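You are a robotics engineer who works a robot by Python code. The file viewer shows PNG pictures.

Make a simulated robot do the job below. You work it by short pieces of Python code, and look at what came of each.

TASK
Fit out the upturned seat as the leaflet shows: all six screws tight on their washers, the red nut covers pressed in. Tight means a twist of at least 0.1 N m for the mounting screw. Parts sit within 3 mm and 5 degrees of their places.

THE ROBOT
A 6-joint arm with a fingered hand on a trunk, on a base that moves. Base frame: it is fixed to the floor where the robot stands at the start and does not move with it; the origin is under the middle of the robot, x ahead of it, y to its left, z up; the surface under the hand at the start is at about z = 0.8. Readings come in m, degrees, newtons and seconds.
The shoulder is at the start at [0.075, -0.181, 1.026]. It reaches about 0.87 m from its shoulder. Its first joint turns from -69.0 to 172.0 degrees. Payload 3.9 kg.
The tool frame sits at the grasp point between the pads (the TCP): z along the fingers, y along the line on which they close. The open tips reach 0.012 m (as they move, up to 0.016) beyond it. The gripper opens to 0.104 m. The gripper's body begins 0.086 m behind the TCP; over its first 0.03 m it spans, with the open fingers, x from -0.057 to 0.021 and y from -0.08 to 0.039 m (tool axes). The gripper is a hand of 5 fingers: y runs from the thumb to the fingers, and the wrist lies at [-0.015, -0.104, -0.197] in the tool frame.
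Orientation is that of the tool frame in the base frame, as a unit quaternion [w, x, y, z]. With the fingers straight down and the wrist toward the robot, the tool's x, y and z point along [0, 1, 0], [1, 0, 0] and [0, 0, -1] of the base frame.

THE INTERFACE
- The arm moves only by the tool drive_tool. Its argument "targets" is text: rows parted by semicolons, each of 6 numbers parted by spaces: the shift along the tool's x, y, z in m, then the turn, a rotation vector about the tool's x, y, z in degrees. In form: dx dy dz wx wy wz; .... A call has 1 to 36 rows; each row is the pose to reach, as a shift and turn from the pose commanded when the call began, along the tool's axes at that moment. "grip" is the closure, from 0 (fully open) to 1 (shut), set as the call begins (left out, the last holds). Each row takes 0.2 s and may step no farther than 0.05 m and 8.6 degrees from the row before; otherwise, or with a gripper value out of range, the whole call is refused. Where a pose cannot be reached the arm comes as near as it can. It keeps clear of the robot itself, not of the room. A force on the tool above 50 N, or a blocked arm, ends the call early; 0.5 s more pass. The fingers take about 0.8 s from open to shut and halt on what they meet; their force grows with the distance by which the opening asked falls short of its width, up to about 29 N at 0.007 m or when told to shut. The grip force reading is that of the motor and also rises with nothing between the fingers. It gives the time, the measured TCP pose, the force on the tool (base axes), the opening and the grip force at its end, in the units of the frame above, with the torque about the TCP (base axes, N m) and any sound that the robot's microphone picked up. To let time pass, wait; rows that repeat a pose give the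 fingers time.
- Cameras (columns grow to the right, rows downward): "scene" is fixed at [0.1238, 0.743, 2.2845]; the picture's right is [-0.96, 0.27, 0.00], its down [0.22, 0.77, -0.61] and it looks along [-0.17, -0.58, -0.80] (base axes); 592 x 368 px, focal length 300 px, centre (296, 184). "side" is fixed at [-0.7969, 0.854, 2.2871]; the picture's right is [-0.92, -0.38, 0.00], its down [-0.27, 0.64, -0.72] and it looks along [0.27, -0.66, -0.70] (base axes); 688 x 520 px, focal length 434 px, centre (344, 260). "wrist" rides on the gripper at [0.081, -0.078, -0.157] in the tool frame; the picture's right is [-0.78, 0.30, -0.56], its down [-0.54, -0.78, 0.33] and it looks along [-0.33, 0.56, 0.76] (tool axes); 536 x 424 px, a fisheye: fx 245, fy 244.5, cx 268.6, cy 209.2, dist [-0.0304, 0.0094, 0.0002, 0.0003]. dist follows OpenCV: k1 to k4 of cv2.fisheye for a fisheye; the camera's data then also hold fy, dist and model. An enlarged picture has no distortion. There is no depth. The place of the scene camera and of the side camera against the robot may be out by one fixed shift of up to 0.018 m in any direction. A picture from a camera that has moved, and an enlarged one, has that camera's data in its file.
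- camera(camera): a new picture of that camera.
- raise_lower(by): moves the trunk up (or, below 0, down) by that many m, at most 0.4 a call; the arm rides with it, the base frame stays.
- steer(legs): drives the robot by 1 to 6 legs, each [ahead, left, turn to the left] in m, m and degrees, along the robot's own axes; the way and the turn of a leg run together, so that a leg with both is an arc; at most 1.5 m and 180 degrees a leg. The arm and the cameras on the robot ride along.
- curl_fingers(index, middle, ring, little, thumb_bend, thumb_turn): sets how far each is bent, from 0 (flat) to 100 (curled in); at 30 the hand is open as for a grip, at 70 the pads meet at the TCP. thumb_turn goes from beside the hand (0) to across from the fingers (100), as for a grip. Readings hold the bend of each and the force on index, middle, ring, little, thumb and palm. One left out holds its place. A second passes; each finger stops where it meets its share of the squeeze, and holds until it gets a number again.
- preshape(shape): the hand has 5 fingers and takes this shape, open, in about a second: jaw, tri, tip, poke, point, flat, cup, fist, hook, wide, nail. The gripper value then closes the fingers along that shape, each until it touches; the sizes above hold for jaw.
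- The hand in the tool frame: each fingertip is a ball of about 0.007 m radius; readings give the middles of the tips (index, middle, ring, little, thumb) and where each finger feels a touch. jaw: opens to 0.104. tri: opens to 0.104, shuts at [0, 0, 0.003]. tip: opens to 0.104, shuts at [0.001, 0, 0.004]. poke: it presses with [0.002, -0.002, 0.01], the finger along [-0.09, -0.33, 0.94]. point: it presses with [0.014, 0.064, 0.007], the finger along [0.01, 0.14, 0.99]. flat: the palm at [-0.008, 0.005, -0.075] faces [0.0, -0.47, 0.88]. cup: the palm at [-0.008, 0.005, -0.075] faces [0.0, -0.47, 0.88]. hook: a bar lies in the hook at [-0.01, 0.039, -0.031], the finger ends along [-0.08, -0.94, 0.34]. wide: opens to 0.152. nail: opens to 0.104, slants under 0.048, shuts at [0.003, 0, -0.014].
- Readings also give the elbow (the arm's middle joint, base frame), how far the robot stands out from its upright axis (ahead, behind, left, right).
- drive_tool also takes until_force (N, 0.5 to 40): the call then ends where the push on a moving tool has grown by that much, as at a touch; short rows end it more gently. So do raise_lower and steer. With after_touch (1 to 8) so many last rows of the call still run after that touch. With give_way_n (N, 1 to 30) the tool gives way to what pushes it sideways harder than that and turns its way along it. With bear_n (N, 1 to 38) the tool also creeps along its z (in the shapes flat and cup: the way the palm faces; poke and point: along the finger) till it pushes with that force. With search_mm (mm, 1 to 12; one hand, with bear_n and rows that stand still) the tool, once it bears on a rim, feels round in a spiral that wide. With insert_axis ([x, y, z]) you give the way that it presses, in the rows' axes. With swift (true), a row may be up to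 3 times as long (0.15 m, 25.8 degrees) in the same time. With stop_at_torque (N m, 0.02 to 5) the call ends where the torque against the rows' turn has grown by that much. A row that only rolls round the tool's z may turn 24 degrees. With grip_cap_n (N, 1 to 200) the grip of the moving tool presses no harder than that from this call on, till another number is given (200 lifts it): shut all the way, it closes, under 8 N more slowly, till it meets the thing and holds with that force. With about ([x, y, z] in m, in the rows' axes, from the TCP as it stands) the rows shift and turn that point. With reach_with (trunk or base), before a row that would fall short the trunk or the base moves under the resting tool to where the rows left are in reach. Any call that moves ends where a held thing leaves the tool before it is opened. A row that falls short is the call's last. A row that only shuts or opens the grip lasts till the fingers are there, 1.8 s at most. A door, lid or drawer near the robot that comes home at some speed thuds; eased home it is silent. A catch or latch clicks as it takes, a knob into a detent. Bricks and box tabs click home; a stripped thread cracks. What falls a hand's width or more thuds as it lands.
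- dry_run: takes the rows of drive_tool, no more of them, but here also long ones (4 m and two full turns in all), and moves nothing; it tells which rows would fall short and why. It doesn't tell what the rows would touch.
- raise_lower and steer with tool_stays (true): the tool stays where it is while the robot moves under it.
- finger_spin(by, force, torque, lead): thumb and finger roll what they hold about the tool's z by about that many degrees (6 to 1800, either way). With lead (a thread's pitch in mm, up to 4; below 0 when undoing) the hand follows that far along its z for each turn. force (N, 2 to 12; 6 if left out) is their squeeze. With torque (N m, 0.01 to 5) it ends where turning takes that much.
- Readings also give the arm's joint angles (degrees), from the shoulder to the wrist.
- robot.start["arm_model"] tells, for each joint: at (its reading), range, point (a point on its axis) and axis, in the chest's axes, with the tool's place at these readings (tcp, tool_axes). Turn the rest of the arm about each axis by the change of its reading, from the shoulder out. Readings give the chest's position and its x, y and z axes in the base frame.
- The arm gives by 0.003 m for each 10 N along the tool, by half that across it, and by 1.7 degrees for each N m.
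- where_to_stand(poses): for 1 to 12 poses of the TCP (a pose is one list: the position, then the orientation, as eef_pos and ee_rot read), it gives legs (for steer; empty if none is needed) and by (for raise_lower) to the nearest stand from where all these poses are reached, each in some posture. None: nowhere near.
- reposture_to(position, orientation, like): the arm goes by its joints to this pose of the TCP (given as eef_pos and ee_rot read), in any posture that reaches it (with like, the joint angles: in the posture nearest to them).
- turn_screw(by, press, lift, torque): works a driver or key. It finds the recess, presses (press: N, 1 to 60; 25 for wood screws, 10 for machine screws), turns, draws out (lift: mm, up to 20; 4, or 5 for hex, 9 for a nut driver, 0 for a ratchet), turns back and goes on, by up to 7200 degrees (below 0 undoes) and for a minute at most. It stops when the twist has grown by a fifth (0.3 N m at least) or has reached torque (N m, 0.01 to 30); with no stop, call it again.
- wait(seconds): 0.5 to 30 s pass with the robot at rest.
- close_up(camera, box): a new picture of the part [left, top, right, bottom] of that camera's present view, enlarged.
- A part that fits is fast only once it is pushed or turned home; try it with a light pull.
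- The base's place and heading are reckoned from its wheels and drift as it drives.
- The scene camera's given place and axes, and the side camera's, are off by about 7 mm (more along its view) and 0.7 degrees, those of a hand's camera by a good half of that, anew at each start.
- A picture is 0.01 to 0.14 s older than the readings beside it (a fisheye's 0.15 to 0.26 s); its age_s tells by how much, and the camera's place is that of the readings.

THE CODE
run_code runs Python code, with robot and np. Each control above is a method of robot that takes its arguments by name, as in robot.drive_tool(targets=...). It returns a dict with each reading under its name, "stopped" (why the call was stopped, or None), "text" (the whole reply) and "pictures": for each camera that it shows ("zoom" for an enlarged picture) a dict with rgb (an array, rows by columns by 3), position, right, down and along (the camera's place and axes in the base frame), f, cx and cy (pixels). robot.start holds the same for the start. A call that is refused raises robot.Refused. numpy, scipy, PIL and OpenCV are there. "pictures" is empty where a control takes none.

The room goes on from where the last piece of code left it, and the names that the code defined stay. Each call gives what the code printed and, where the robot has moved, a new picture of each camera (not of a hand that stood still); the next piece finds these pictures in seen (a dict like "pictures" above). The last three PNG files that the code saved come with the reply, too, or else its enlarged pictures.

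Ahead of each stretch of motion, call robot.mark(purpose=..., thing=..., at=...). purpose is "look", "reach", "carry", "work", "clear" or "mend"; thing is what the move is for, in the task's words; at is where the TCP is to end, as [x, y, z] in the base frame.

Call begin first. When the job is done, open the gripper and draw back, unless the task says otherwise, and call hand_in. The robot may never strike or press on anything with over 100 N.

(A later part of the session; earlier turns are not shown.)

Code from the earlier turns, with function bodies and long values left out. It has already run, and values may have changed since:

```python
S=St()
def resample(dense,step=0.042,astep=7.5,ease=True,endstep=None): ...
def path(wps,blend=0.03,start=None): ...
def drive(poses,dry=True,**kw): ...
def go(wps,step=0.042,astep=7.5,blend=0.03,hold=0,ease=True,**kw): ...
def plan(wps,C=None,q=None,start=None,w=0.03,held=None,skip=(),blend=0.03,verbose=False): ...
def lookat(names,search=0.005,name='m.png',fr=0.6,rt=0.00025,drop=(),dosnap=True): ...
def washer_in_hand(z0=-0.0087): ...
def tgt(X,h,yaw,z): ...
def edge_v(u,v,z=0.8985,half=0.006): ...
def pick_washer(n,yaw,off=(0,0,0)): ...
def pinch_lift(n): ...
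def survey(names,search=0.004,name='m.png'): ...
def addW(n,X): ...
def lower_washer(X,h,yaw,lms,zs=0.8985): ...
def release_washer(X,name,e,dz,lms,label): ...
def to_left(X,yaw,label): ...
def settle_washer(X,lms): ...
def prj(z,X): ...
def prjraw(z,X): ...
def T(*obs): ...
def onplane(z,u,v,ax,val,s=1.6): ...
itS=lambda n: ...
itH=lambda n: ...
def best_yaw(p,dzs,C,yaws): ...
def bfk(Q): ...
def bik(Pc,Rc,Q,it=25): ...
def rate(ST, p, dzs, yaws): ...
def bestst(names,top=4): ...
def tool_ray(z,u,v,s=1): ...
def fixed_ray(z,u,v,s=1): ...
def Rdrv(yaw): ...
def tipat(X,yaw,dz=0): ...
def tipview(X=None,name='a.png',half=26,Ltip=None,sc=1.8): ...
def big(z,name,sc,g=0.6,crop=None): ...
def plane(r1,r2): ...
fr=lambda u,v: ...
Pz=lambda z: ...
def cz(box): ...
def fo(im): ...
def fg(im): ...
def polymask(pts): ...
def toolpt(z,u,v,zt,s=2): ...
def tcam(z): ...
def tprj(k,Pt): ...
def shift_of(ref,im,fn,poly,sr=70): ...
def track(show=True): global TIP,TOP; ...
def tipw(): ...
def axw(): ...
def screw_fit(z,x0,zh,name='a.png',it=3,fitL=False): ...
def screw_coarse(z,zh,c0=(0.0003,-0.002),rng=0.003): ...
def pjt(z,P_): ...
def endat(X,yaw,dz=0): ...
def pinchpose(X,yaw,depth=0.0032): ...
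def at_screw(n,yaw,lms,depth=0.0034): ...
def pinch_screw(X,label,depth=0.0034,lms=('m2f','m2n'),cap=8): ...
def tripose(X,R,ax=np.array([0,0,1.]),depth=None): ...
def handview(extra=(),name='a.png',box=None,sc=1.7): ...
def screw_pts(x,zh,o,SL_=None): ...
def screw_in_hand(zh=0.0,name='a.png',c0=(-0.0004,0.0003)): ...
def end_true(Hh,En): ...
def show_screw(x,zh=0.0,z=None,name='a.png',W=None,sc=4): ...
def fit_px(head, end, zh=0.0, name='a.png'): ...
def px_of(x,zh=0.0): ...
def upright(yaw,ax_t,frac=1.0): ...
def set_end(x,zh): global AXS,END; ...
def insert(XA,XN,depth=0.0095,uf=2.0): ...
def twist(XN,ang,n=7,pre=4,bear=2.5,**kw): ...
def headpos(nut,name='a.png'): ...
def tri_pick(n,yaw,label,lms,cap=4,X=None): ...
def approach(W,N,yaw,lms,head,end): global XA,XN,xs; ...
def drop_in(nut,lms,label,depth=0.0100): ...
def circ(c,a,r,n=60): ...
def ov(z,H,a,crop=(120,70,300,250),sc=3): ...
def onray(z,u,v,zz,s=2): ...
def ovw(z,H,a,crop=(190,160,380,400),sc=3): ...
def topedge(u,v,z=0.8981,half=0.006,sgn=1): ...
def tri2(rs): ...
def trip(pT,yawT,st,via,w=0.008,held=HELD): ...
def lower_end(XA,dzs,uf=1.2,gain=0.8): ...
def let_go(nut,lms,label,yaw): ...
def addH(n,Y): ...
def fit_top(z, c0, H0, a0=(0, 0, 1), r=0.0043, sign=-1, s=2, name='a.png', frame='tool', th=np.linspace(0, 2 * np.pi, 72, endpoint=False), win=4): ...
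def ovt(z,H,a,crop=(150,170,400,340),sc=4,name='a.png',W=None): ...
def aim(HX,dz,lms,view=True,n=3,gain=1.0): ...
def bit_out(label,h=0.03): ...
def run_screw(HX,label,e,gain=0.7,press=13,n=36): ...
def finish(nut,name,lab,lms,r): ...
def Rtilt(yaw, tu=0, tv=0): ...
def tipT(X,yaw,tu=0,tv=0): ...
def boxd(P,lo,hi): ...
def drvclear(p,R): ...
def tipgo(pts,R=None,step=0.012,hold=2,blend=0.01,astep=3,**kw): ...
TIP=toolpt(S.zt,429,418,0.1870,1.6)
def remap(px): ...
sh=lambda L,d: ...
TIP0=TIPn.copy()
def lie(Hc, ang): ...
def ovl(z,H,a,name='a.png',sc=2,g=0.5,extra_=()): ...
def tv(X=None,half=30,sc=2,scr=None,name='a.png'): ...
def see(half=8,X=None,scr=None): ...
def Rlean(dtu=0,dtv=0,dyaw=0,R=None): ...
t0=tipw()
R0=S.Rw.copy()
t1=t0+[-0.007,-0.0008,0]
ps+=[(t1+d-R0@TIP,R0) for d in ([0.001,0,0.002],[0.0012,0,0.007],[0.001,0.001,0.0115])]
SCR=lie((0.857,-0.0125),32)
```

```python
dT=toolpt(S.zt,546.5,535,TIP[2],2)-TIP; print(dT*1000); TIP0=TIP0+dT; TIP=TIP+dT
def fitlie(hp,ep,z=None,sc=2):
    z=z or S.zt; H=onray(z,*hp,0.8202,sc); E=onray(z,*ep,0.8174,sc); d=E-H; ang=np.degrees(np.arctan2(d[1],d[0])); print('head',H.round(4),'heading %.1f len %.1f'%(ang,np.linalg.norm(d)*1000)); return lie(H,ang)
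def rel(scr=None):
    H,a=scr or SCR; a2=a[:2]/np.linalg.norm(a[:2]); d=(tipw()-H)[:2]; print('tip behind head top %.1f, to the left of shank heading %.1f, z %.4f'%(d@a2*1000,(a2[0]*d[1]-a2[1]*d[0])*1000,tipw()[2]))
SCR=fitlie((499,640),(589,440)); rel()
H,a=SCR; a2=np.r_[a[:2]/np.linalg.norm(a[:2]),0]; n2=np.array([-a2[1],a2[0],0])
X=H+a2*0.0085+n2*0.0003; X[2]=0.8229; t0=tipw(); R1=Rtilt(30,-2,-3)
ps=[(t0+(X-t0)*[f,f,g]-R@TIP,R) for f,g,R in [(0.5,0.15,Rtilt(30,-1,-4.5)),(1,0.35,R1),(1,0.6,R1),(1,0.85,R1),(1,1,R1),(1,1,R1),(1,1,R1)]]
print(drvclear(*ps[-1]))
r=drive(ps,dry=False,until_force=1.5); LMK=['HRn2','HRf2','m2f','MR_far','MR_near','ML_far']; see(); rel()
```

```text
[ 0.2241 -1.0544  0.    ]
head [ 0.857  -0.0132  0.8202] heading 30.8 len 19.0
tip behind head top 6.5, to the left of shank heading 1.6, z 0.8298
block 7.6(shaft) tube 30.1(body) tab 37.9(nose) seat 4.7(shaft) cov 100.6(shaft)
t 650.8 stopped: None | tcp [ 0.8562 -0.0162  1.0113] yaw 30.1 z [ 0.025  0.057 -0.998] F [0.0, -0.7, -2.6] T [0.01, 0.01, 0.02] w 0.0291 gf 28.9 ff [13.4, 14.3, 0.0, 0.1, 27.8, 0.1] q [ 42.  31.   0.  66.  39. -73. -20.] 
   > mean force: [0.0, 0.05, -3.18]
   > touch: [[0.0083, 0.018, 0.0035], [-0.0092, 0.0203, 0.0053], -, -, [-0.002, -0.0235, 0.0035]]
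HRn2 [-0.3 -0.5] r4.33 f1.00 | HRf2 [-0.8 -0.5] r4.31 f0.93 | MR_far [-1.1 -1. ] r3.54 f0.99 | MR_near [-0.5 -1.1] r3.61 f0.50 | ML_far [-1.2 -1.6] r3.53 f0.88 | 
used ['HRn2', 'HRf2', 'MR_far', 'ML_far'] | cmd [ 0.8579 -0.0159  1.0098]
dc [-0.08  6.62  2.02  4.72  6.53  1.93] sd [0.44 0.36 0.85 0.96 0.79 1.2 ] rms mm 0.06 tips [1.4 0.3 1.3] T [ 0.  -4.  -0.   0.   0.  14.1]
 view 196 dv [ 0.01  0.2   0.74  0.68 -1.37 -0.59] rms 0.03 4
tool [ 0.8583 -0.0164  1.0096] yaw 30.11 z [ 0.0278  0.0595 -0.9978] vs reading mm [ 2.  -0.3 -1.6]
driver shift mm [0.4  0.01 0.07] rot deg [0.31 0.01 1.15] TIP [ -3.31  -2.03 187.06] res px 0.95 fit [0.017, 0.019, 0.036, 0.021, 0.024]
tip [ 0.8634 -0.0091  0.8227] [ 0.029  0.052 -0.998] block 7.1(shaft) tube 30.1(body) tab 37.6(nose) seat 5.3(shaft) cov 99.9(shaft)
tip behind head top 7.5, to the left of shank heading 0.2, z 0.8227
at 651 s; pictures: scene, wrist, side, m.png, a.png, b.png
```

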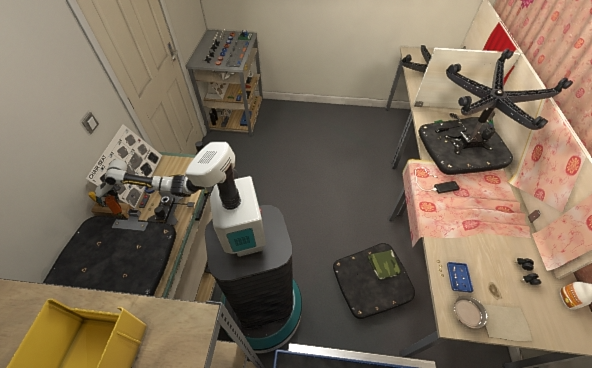

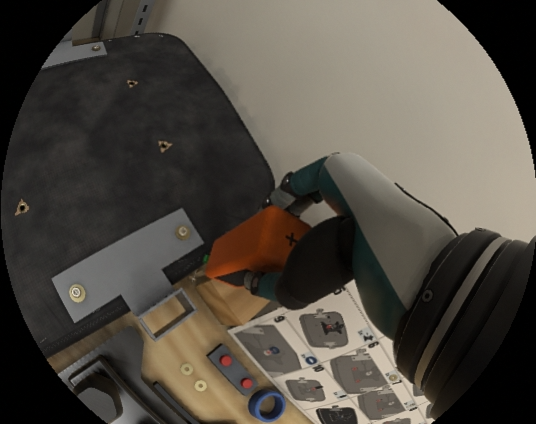

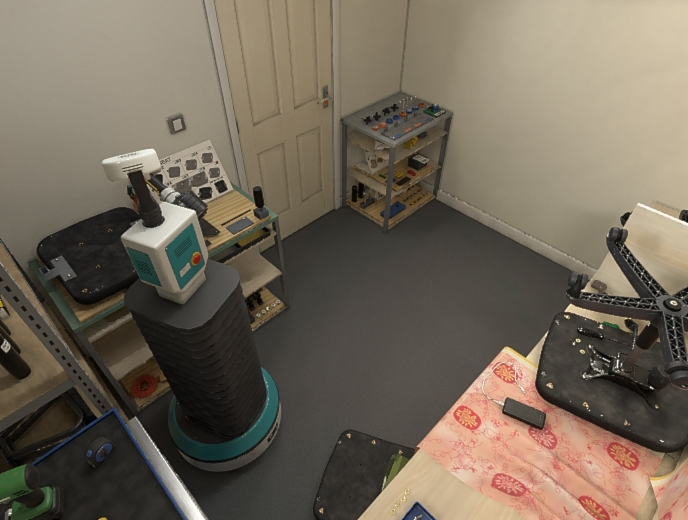

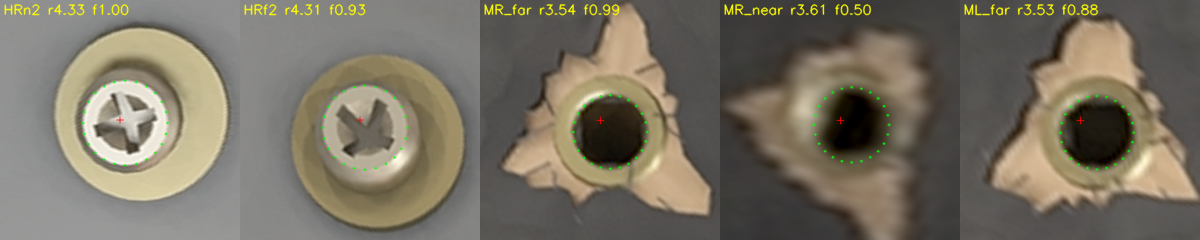

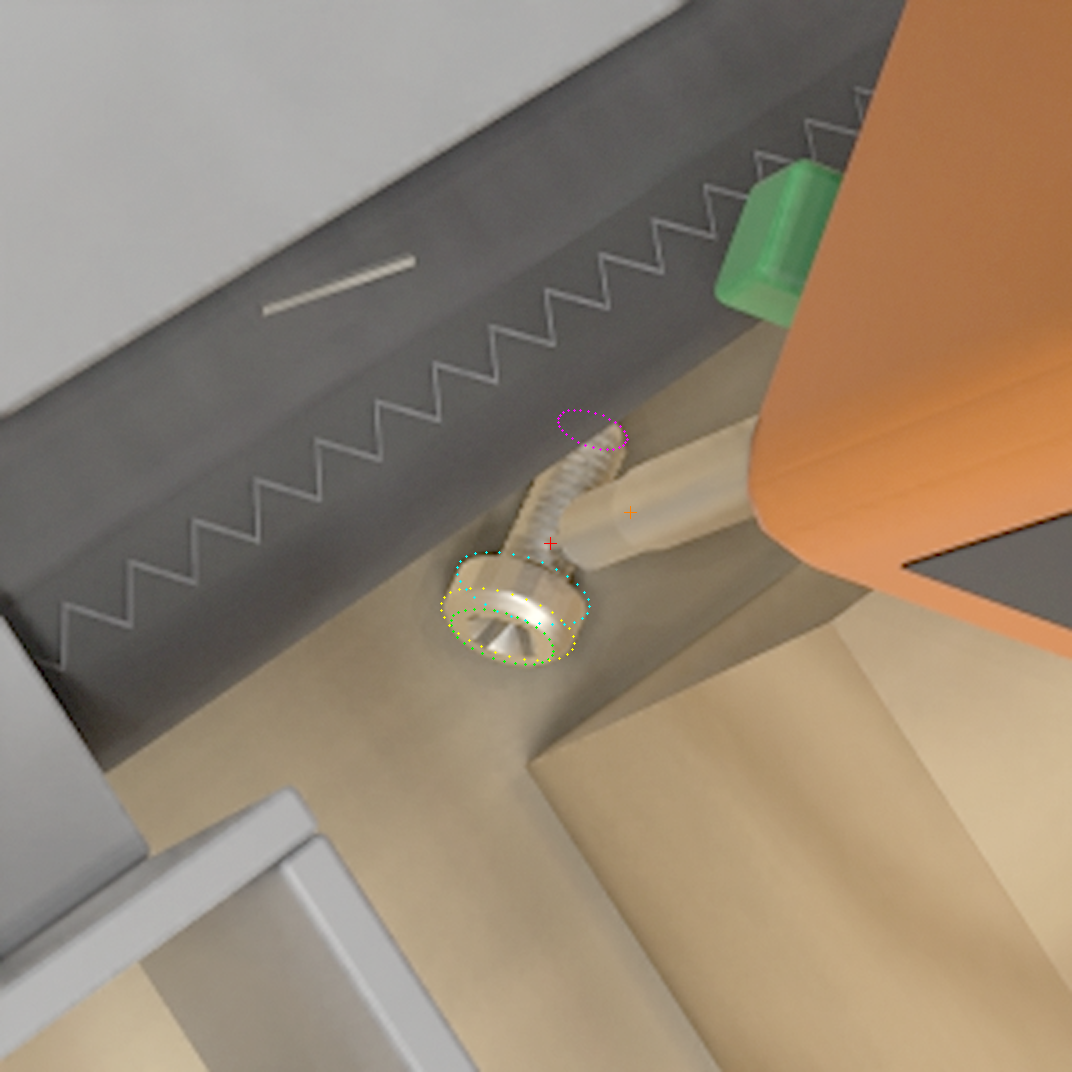

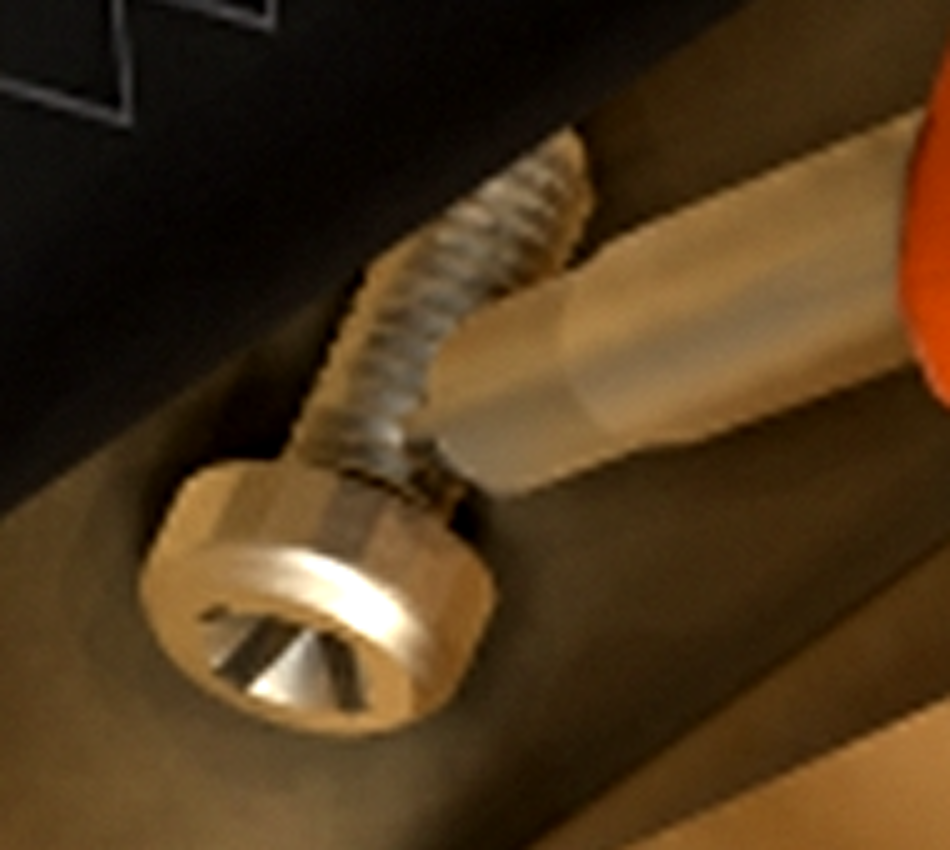

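```python
def pull(L,psi,dtu=0,dtv=0,dz=0,st=0.002,f0=0.0,side=0,dyaw=0):
    global SCR
    t0=tipw(); R0=S.Rw.copy(); d=np.array([np.cos(np.radians(psi)),np.sin(np.radians(psi)),0]); n_=np.array([d[1],-d[0],0]); ps=[]
    ss=[st*0.5]+list(np.arange(st*1.3,L-st*0.3,st))+[L,L,L]
    for s in ss:
        f=np.clip((s/L-f0)/(1-f0),0,1); R=Rlean(dtu*f,dtv*f,dyaw*f,R0); g=min(s/0.004,1); ps.append((t0+d*s+n_*side*g+[0,0,dz*g]-R@TIP,R))
    print(drvclear(*ps[-1]))
    r=drive(ps,dry=True,until_force=2.5); lookat(LMK); track(); t=tipw()
    SCR=lie(t[:2]+d[:2]*0.0062,psi-180); print('tip',t,axw().round(3),drvclear(S.pw,S.Rw)); tv(half=12)
pull(0.022,211,dtu=2,dtv=-3,f0=0.6)
```

```text
block 5.6(shaft) tube 16.2(bar) tab 25.0(nose) seat 18.1(shaft) cov 84.6(shaft)
t 653.8 stopped: None | tcp [ 0.8449 -0.0381  1.0078] yaw 29.9 z [-0.007  0.11  -0.994] F [-0.6, 0.0, -2.8] T [0.04, -0.03, 0.02] w 0.0291 gf 28.5 ff [13.3, 14.3, 0.1, 0.1, 27.8, 0.0] q [ 40.  35.   0.  67.  46. -74. -19.] 
   > mean force: [0.08, -0.18, -3.17]
   > touch: [[0.0081, 0.0175, 0.0041], [-0.009, 0.02, 0.0057], -, -, [-0.0021, -0.0225, 0.0032]]
HRn2 [-0. -2.] r4.33 f0.93 | HRf2 [-0.3 -2.1] r4.32 f0.92 | MR_far [-0.5 -2.6] r3.55 f1.00 | MR_near [ 0.2 -2.4] r3.20 f0.60 | ML_far [-0.5 -3.2] r3.51 f0.85 | 
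used ['HRn2', 'HRf2', 'MR_far', 'ML_far'] | cmd [ 0.8459 -0.0375  1.0091]
dc [-0.07  6.61  2.07  4.69  6.55  1.98] sd [0.44 0.36 0.85 0.95 0.79 1.19] rms mm 0.06 tips [1.4 0.3 1.3] T [ 0.  -3.9 -0.   0.   0.  14.2]
 view 197 dv [-0.04  1.32  0.35  1.73 -0.51  0.62] rms 0.02 4
tool [ 0.8461 -0.0376  1.0084] yaw 29.93 z [-0.0074  0.1113 -0.9938] vs reading mm [1.2 0.4 0.6]
driver shift mm [0.41 0.   0.06] rot deg [ 0.26 -0.27  1.18] TIP [ -4.22  -1.89 187.04] res px 1.5 fit [0.015, 0.02, 0.016, 0.023, 0.023]
tip [ 0.8452 -0.0214  0.822 ] [-0.004  0.1   -0.995] block 5.1(shaft) tube 16.5(bar) tab 25.1(nose) seat 19.0(shaft) cov 83.8(shaft)
at 654 s; pictures: scene, wrist, side, m.png, a.png
```

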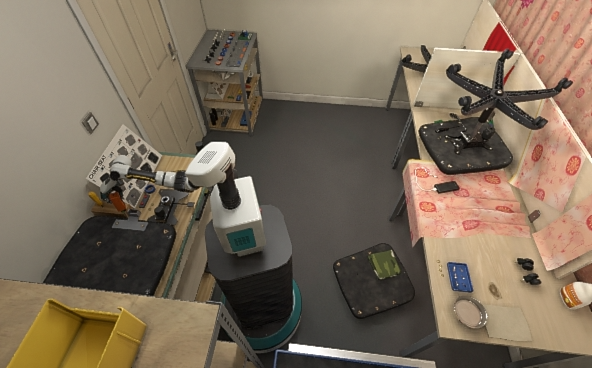

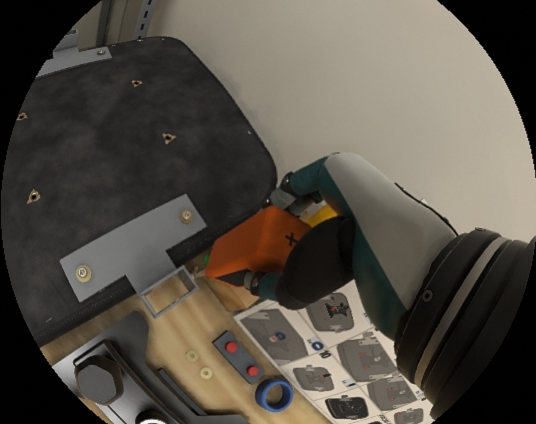

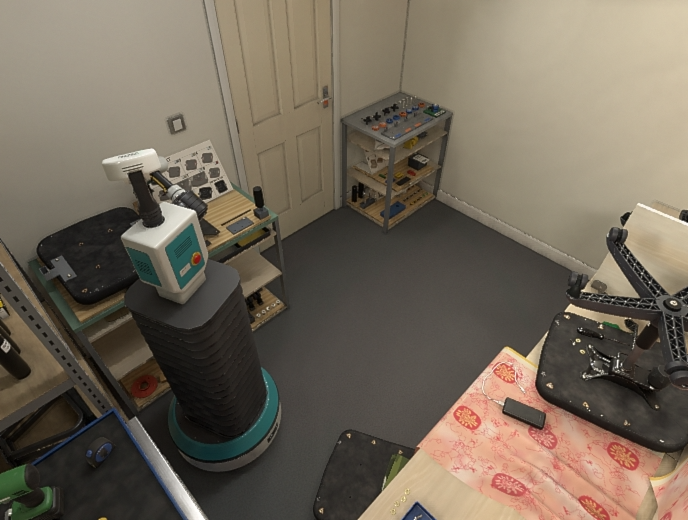

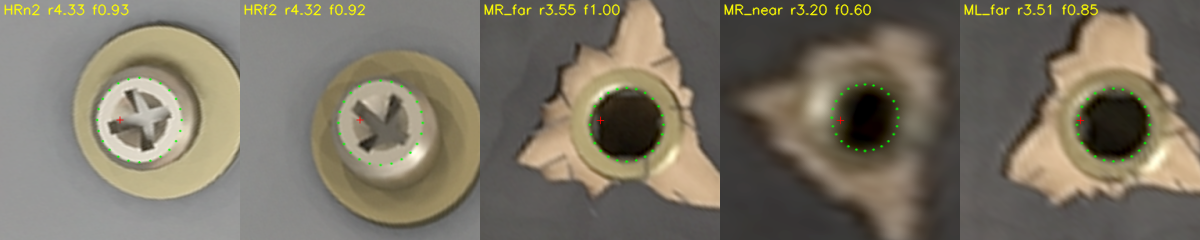

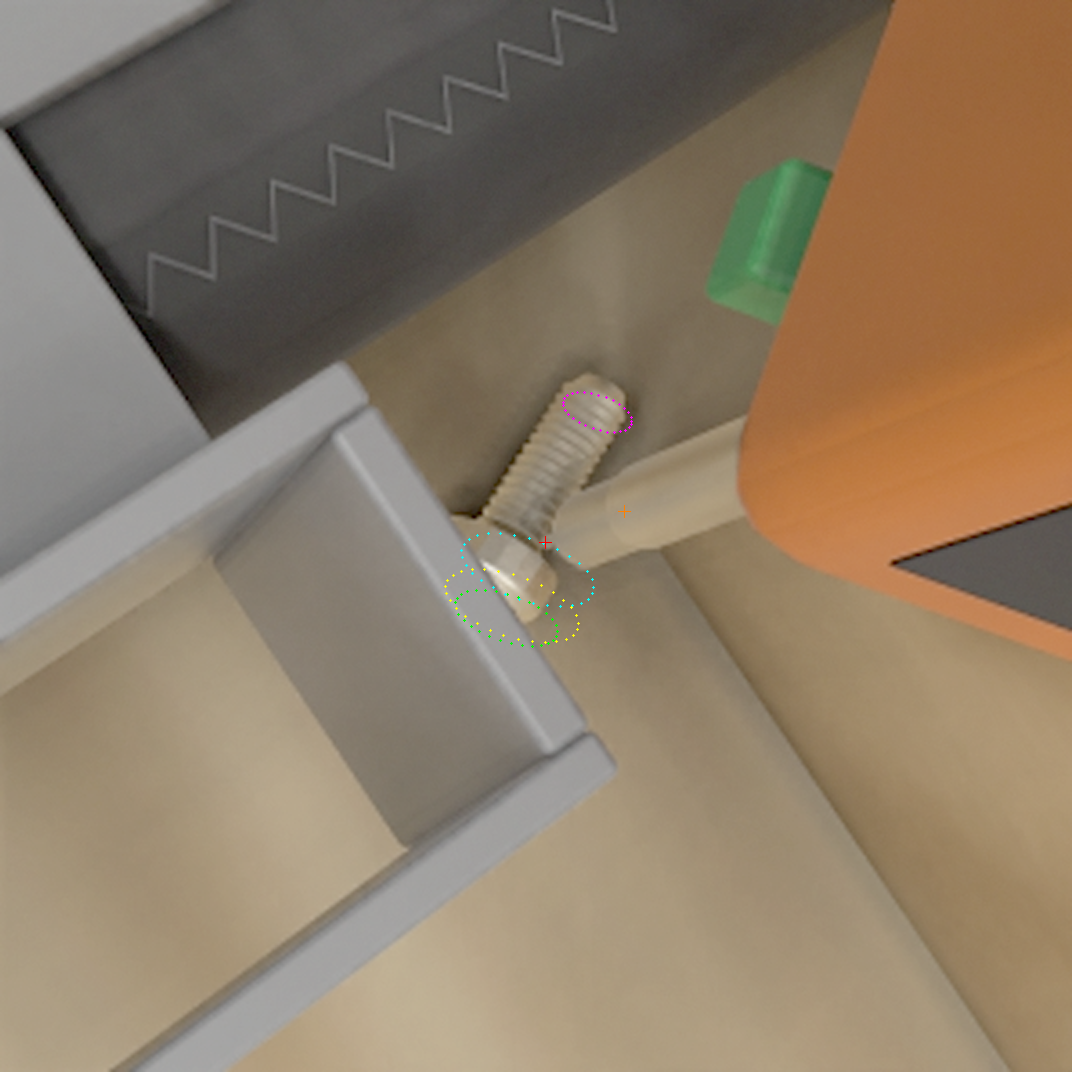

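```python
U=onray(S.zt,505,545,0.8194); E=onray(S.zt,594,398,0.8174); d=E-U; h=np.degrees(np.arctan2(d[1],d[0])); a2=np.r_[d[:2]/np.linalg.norm(d[:2]),0]; n2=np.array([-a2[1],a2[0],0])
SCR=lie(U-a2*0.0043,h); print(SCR[0],h,np.linalg.norm(d)); rel(); ovl(S.zt,*SCR,name='c.png')
H=SCR[0]; X=H+a2*0.0092+n2*0.0072; X[2]=0.8174; t0=tipw(); R1=Rtilt(30,2,-11)
wps=[(t0+a2*0.001+[0,0,0.006]-S.Rw@TIP,S.Rw),(X+[0,0,0.0105]-R1@TIP,R1),(X-R1@TIP,R1)]
for w_ in wps: print(drvclear(*w_))
```

```text
[ 0.8393 -0.0213  0.8202] 24.32269481056773 0.014792626090162157
tip behind head top 5.3, to the left of shank heading -2.4, z 0.8220
block 4.2(shaft) tube 17.8(bar) tab 28.9(nose) seat 17.9(shaft) cov 84.9(shaft)
block 3.8(shaft) tube 19.8(bar) tab 29.1(nose) seat 10.1(shaft) cov 92.7(shaft)
block 3.4(shaft) tube 18.8(body) tab 24.5(nose) seat 12.2(shaft) cov 90.8(shaft)
at 654 s; pictures: c.png
```

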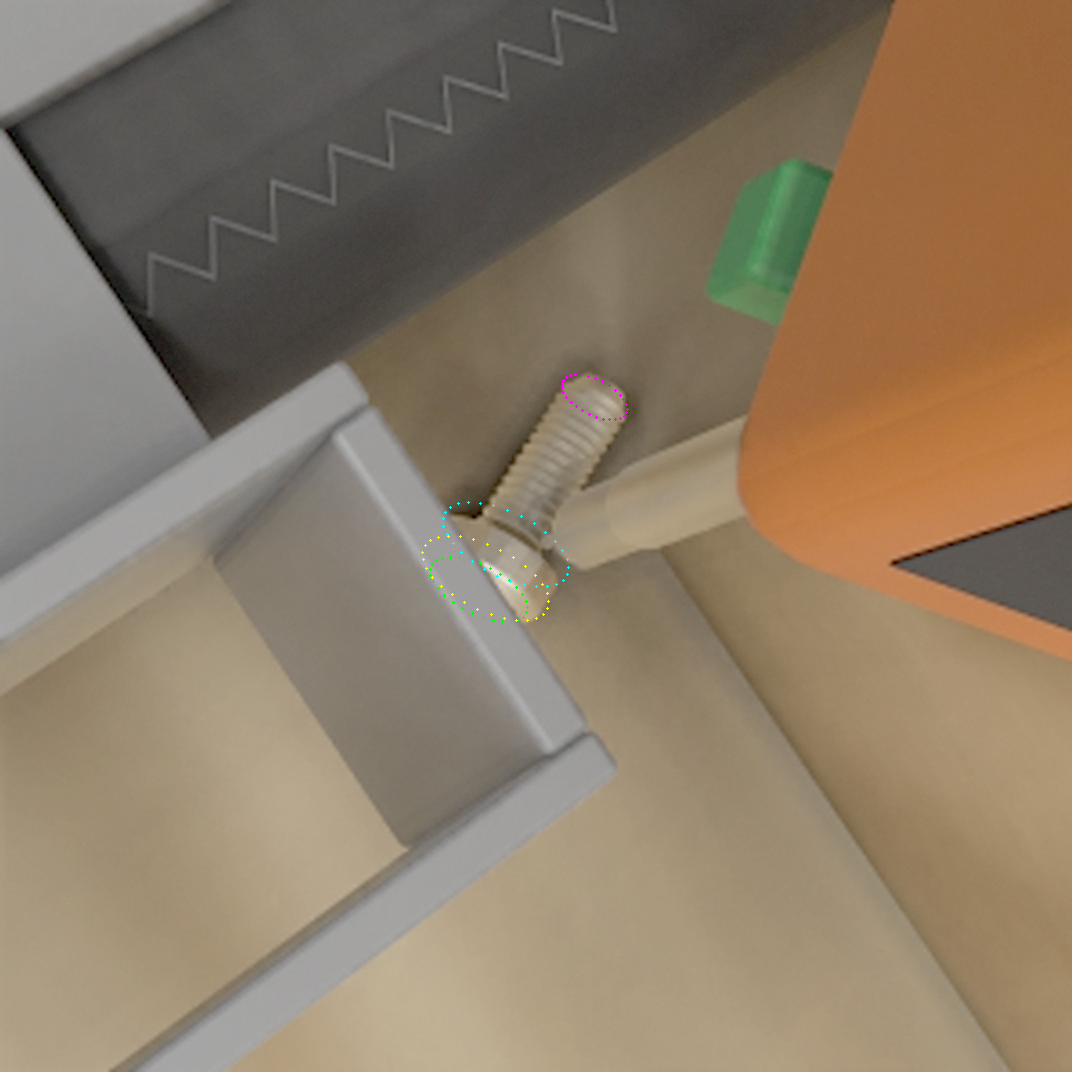

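```python
ps=resample(path(wps,0.003,(S.pw,S.Rw)),0.004,2.5,True)
d1=np.array([np.cos(np.radians(250)),np.sin(np.radians(250)),0]); d2=np.array([np.cos(np.radians(226)),np.sin(np.radians(226)),0])
ps+=[(X+d1*s-R1@TIP,R1) for s in (0.0012,0.0026,0.004)]
for s in list(np.arange(0.002,0.0221,0.002))+[0.022]*2:
    f=s/0.022; R=Rtilt(30-12*f,2+3*f,-11-5*f); ps.append((X+d1*0.004+d2*s-R@TIP,R))
print(len(ps),drvclear(*ps[-8]),'|',drvclear(*ps[-1]))
r=drive(ps,dry=True,until_force=2.5); lookat(LMK); track(); t=tipw(); print('tip',t,axw().round(3),drvclear(S.pw,S.Rw))
SCR=lie(t[:2]+[-0.003,-0.008],38); tv(half=12)
```

```text
24 block 11.1(shaft) tube 14.7(bar) tab 25.9(nose) seat 25.8(shaft) cov 76.5(shaft) | block 15.0(nose) tube 12.6(bar) tab 30.6(nose) seat 33.8(shaft) cov 68.0(shaft)
t 659.2 stopped: None | tcp [ 0.8436 -0.0791  0.9979] yaw 17.8 z [-0.086  0.283 -0.955] F [0.3, 0.2, -2.6] T [-0.04, 0.02, -0.03] w 0.0291 gf 28.4 ff [13.3, 14.5, 0.1, 0.1, 27.9, 0.0] q [ 41.  40.   0.  58.  54. -72. -11.] 
   > mean force: [0.06, -0.09, -3.29]
   > touch: [[0.0078, 0.0178, 0.0032], [-0.0093, 0.0199, 0.0052], -, -, [-0.003, -0.0233, 0.0032]]
HRn2 [-1.4 -0.8] r4.35 f0.93 | HRf2 [-0.9 -0.6] r4.34 f0.92 | m2f [-0.8 -1.8] r3.66 f1.00 | MR_far [-0.9 -0.2] r3.58 f1.00 | MR_near [-1.7 -0.6] r3.33 f0.33 | ML_far [-1.2  0.3] r3.53 f0.79 | 
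used ['HRn2', 'HRf2', 'm2f', 'MR_far', 'ML_far'] | cmd [ 0.845  -0.0798  0.9971]
dc [-0.07  6.62  2.16  4.64  6.61  2.08] sd [0.44 0.36 0.84 0.95 0.78 1.19] rms mm 0.06 tips [1.4 0.3 1.3] T [ 0.1 -3.8 -0.   0.   0.  14.1]
 view 198 dv [ 0.85  0.99 -1.04  0.44 -0.32 -1.74] rms 0.02 5
tool [ 0.8456 -0.08    0.9975] yaw 17.64 z [-0.0834  0.2843 -0.9551] vs reading mm [ 1.9 -1.  -0.3]
driver shift mm [0.1  0.24 0.57] rot deg [ 0.35 -1.22  0.82] TIP [ -7.64  -1.92 187.43] res px 1.98 fit [0.019, 0.022, 0.024, 0.02, 0.023]
tip [ 0.8303 -0.0343  0.8162] [-0.079  0.257 -0.963] block 13.6(nose) tube 14.6(bar) tab 32.8(bar) seat 37.2(shaft) cov 64.8(shaft)
at 659 s; pictures: scene, wrist, side, m.png, a.png
```

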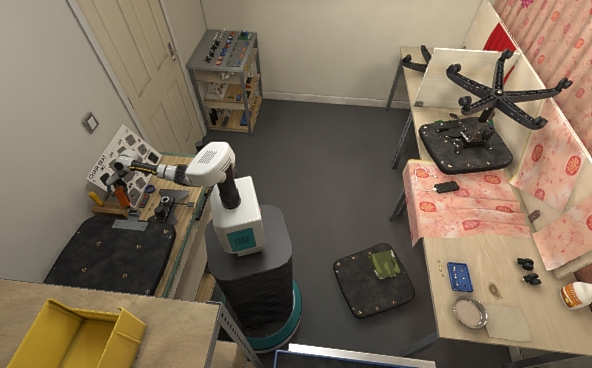

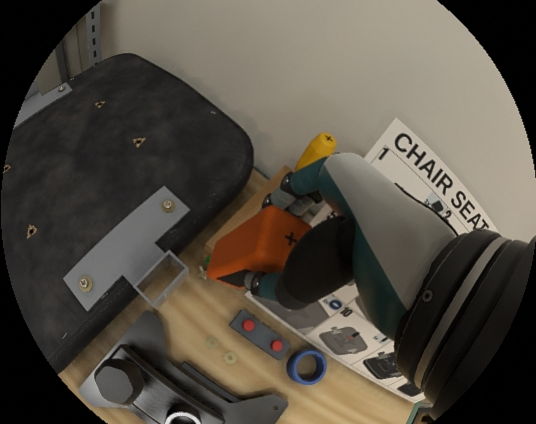

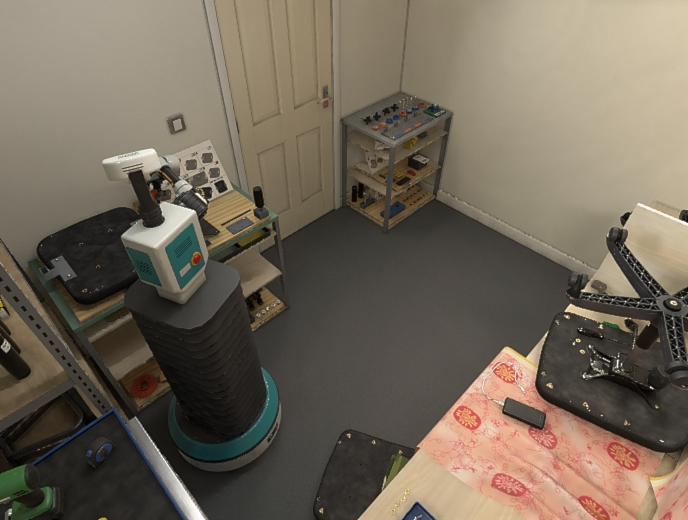

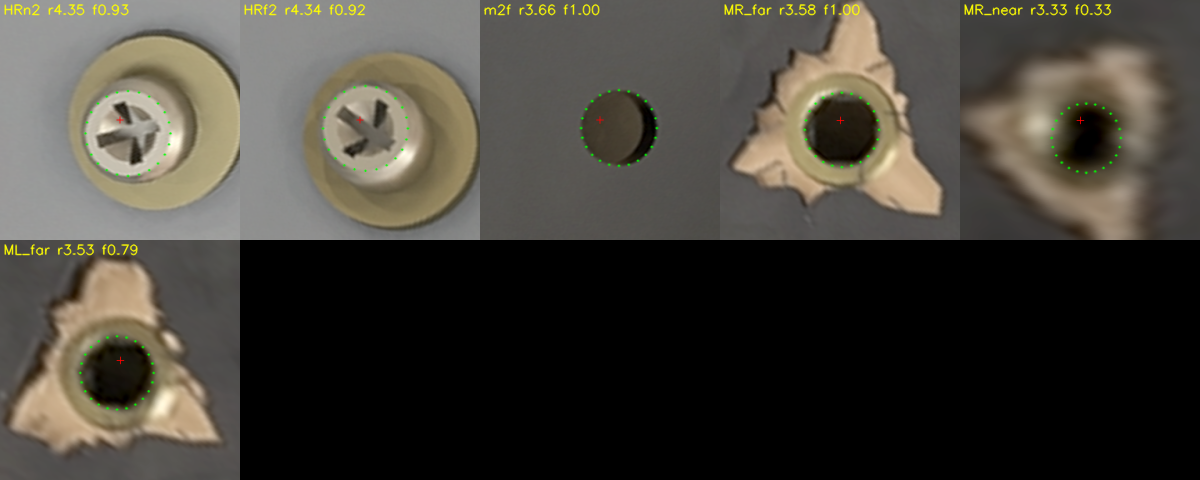

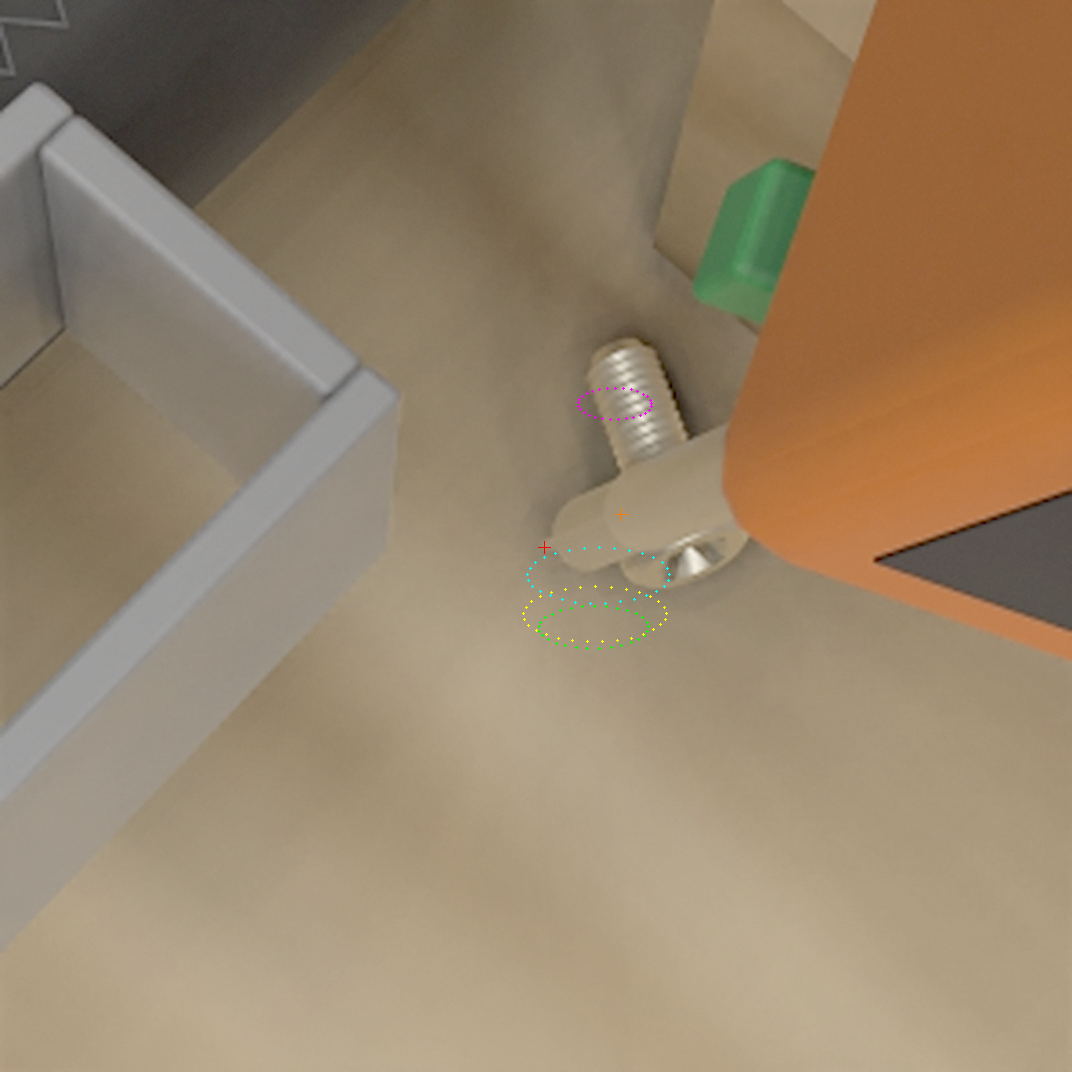

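```python
SCR=fitlie((692,562),(622,358)); ovl(S.zt,*SCR,name='c.png')
def hook(back=0.0085,side=0.0,R1=None,z=0.8229):
    H,a=SCR; a2=np.r_[a[:2]/np.linalg.norm(a[:2]),0]; n2=np.array([-a2[1],a2[0],0]); X=H+a2*back+n2*side; X[2]=z; t0=tipw(); R1=S.Rw if R1 is None else R1
    up=np.r_[t0[:2],max(t0[2],0.829)]
    wps=[(up-S.Rw@TIP,S.Rw),(X+[0,0,0.0055]-R1@TIP,R1),(X+[0,0,0.003]-R1@TIP,R1)]
    print(drvclear(*wps[1])); go(wps,step=0.006,astep=3,blend=0.002,hold=2); lookat(LMK); track(); rel()
    t0=tipw(); R0=S.Rw.copy(); ps=[(t0+(X-t0)*[f,f,g]-R0@TIP,R0) for f,g in [(0.7,0.2),(1,0.6),(1,1),(1,1),(1,1)]]
    drive(ps,dry=False,until_force=1.5); lookat(LMK); track(); rel(); tv(half=12)
hook(0.0085,-0.0007,Rtilt(18,3,-8))
```

```text
head [ 0.8361 -0.0447  0.8202] heading 60.1 len 19.1
block 6.6(shaft) tube 21.6(nose) tab 37.3(nose) seat 35.3(shaft) cov 67.4(shaft)
t 661.2 stopped: None | tcp [ 0.8502 -0.0613  1.0118] yaw 18.0 z [-0.058  0.169 -0.984] F [0.0, 0.1, -3.0] T [0.0, 0.05, 0.0] w 0.0291 gf 28.7 ff [13.2, 14.6, 0.0, 0.0, 27.9, 0.0] q [ 41.  36.   0.  64.  44. -74.  -8.] 
   > mean force: [-0.24, -0.23, -2.78]
   > touch: [[0.0078, 0.0175, 0.0037], [-0.0084, 0.0203, 0.0062], -, -, [-0.0041, -0.0225, 0.0029]]
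HRn2 [ 0.2 -1.2] r4.34 f0.94 | HRf2 [-0.  -1.3] r4.32 f0.90 | m2f [-0.2 -1.5] r3.66 f1.00 | MR_far [-0.  -1.7] r3.55 f1.00 | MR_near [ 0.2 -1.6] r3.43 f0.47 | ML_far [ 0.  -2.3] r3.50 f0.81 | 
used ['HRn2', 'HRf2', 'm2f', 'MR_far', 'ML_far'] | cmd [ 0.8512 -0.0612  1.0117]
dc [-0.07  6.61  2.17  4.63  6.61  2.1 ] sd [0.44 0.36 0.84 0.94 0.78 1.19] rms mm 0.06 tips [1.4 0.3 1.3] T [ 0.1 -3.8 -0.   0.   0.  14.2]
 view 199 dv [0.05 0.5  0.11 2.15 0.24 1.07] rms 0.02 5
tool [ 0.851  -0.0617  1.0118] yaw 17.98 z [-0.0587  0.1699 -0.9837] vs reading mm [ 0.8 -0.4  0. ]
driver shift mm [0.15 0.16 0.42] rot deg [ 0.36 -0.86  0.92] TIP [ -6.42  -2.03 187.33] res px 1.79 fit [0.019, 0.022, 0.02, 0.018, 0.024]
tip behind head top 9.1, to the left of shank heading 0.7, z 0.8264
t 662.6 stopped: None | tcp [ 0.8509 -0.0625  1.0099] yaw 17.9 z [-0.061  0.168 -0.984] F [-0.3, -0.2, -3.6] T [-0.04, -0.02, -0.01] w 0.0291 gf 29.3 ff [13.3, 14.6, 0.1, 0.0, 27.8, 0.1] q [ 42.  36.   0.  63.  44. -74.  -8.] 
   > mean force: [0.14, -0.27, -2.91]
   > touch: [[0.0081, 0.0176, 0.0042], [-0.0087, 0.0199, 0.0047], -, -, [-0.0028, -0.0233, 0.0036]]
HRn2 [-0.2  0.2] r4.35 f0.93 | HRf2 [-0.1  0.3] r4.33 f0.92 | m2f [-0.2 -0.1] r3.65 f1.00 | MR_far [-0.   0.4] r3.56 f0.97 | MR_near [-0.3  0.5] r3.46 f0.57 | ML_far [-0.1  0.7] r3.55 f0.76 | 
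used ['HRn2', 'HRf2', 'm2f', 'MR_far', 'ML_far'] | cmd [ 0.852  -0.0629  1.0083]
dc [-0.07  6.62  2.17  4.64  6.62  2.1 ] sd [0.44 0.36 0.84 0.94 0.78 1.18] rms mm 0.06 tips [1.4 0.3 1.3] T [ 0.1 -3.8 -0.   0.   0.  14.2]
 view 200 dv [ 0.05 -0.09 -0.38 -0.08 -0.38 -0.24] rms 0.02 5
tool [ 0.8518 -0.0622  1.0083] yaw 17.96 z [-0.0586  0.1704 -0.9836] vs reading mm [ 0.9  0.2 -1.6]
driver shift mm [0.17 0.15 0.38] rot deg [ 0.35 -0.84  0.92] TIP [ -6.31  -2.02 187.29] res px 1.84 fit [0.018, 0.023, 0.022, 0.02, 0.024]
tip behind head top 9.1, to the left of shank heading -0.1, z 0.8229
at 663 s; pictures: scene, wrist, side, c.png, m.png, a.png
```

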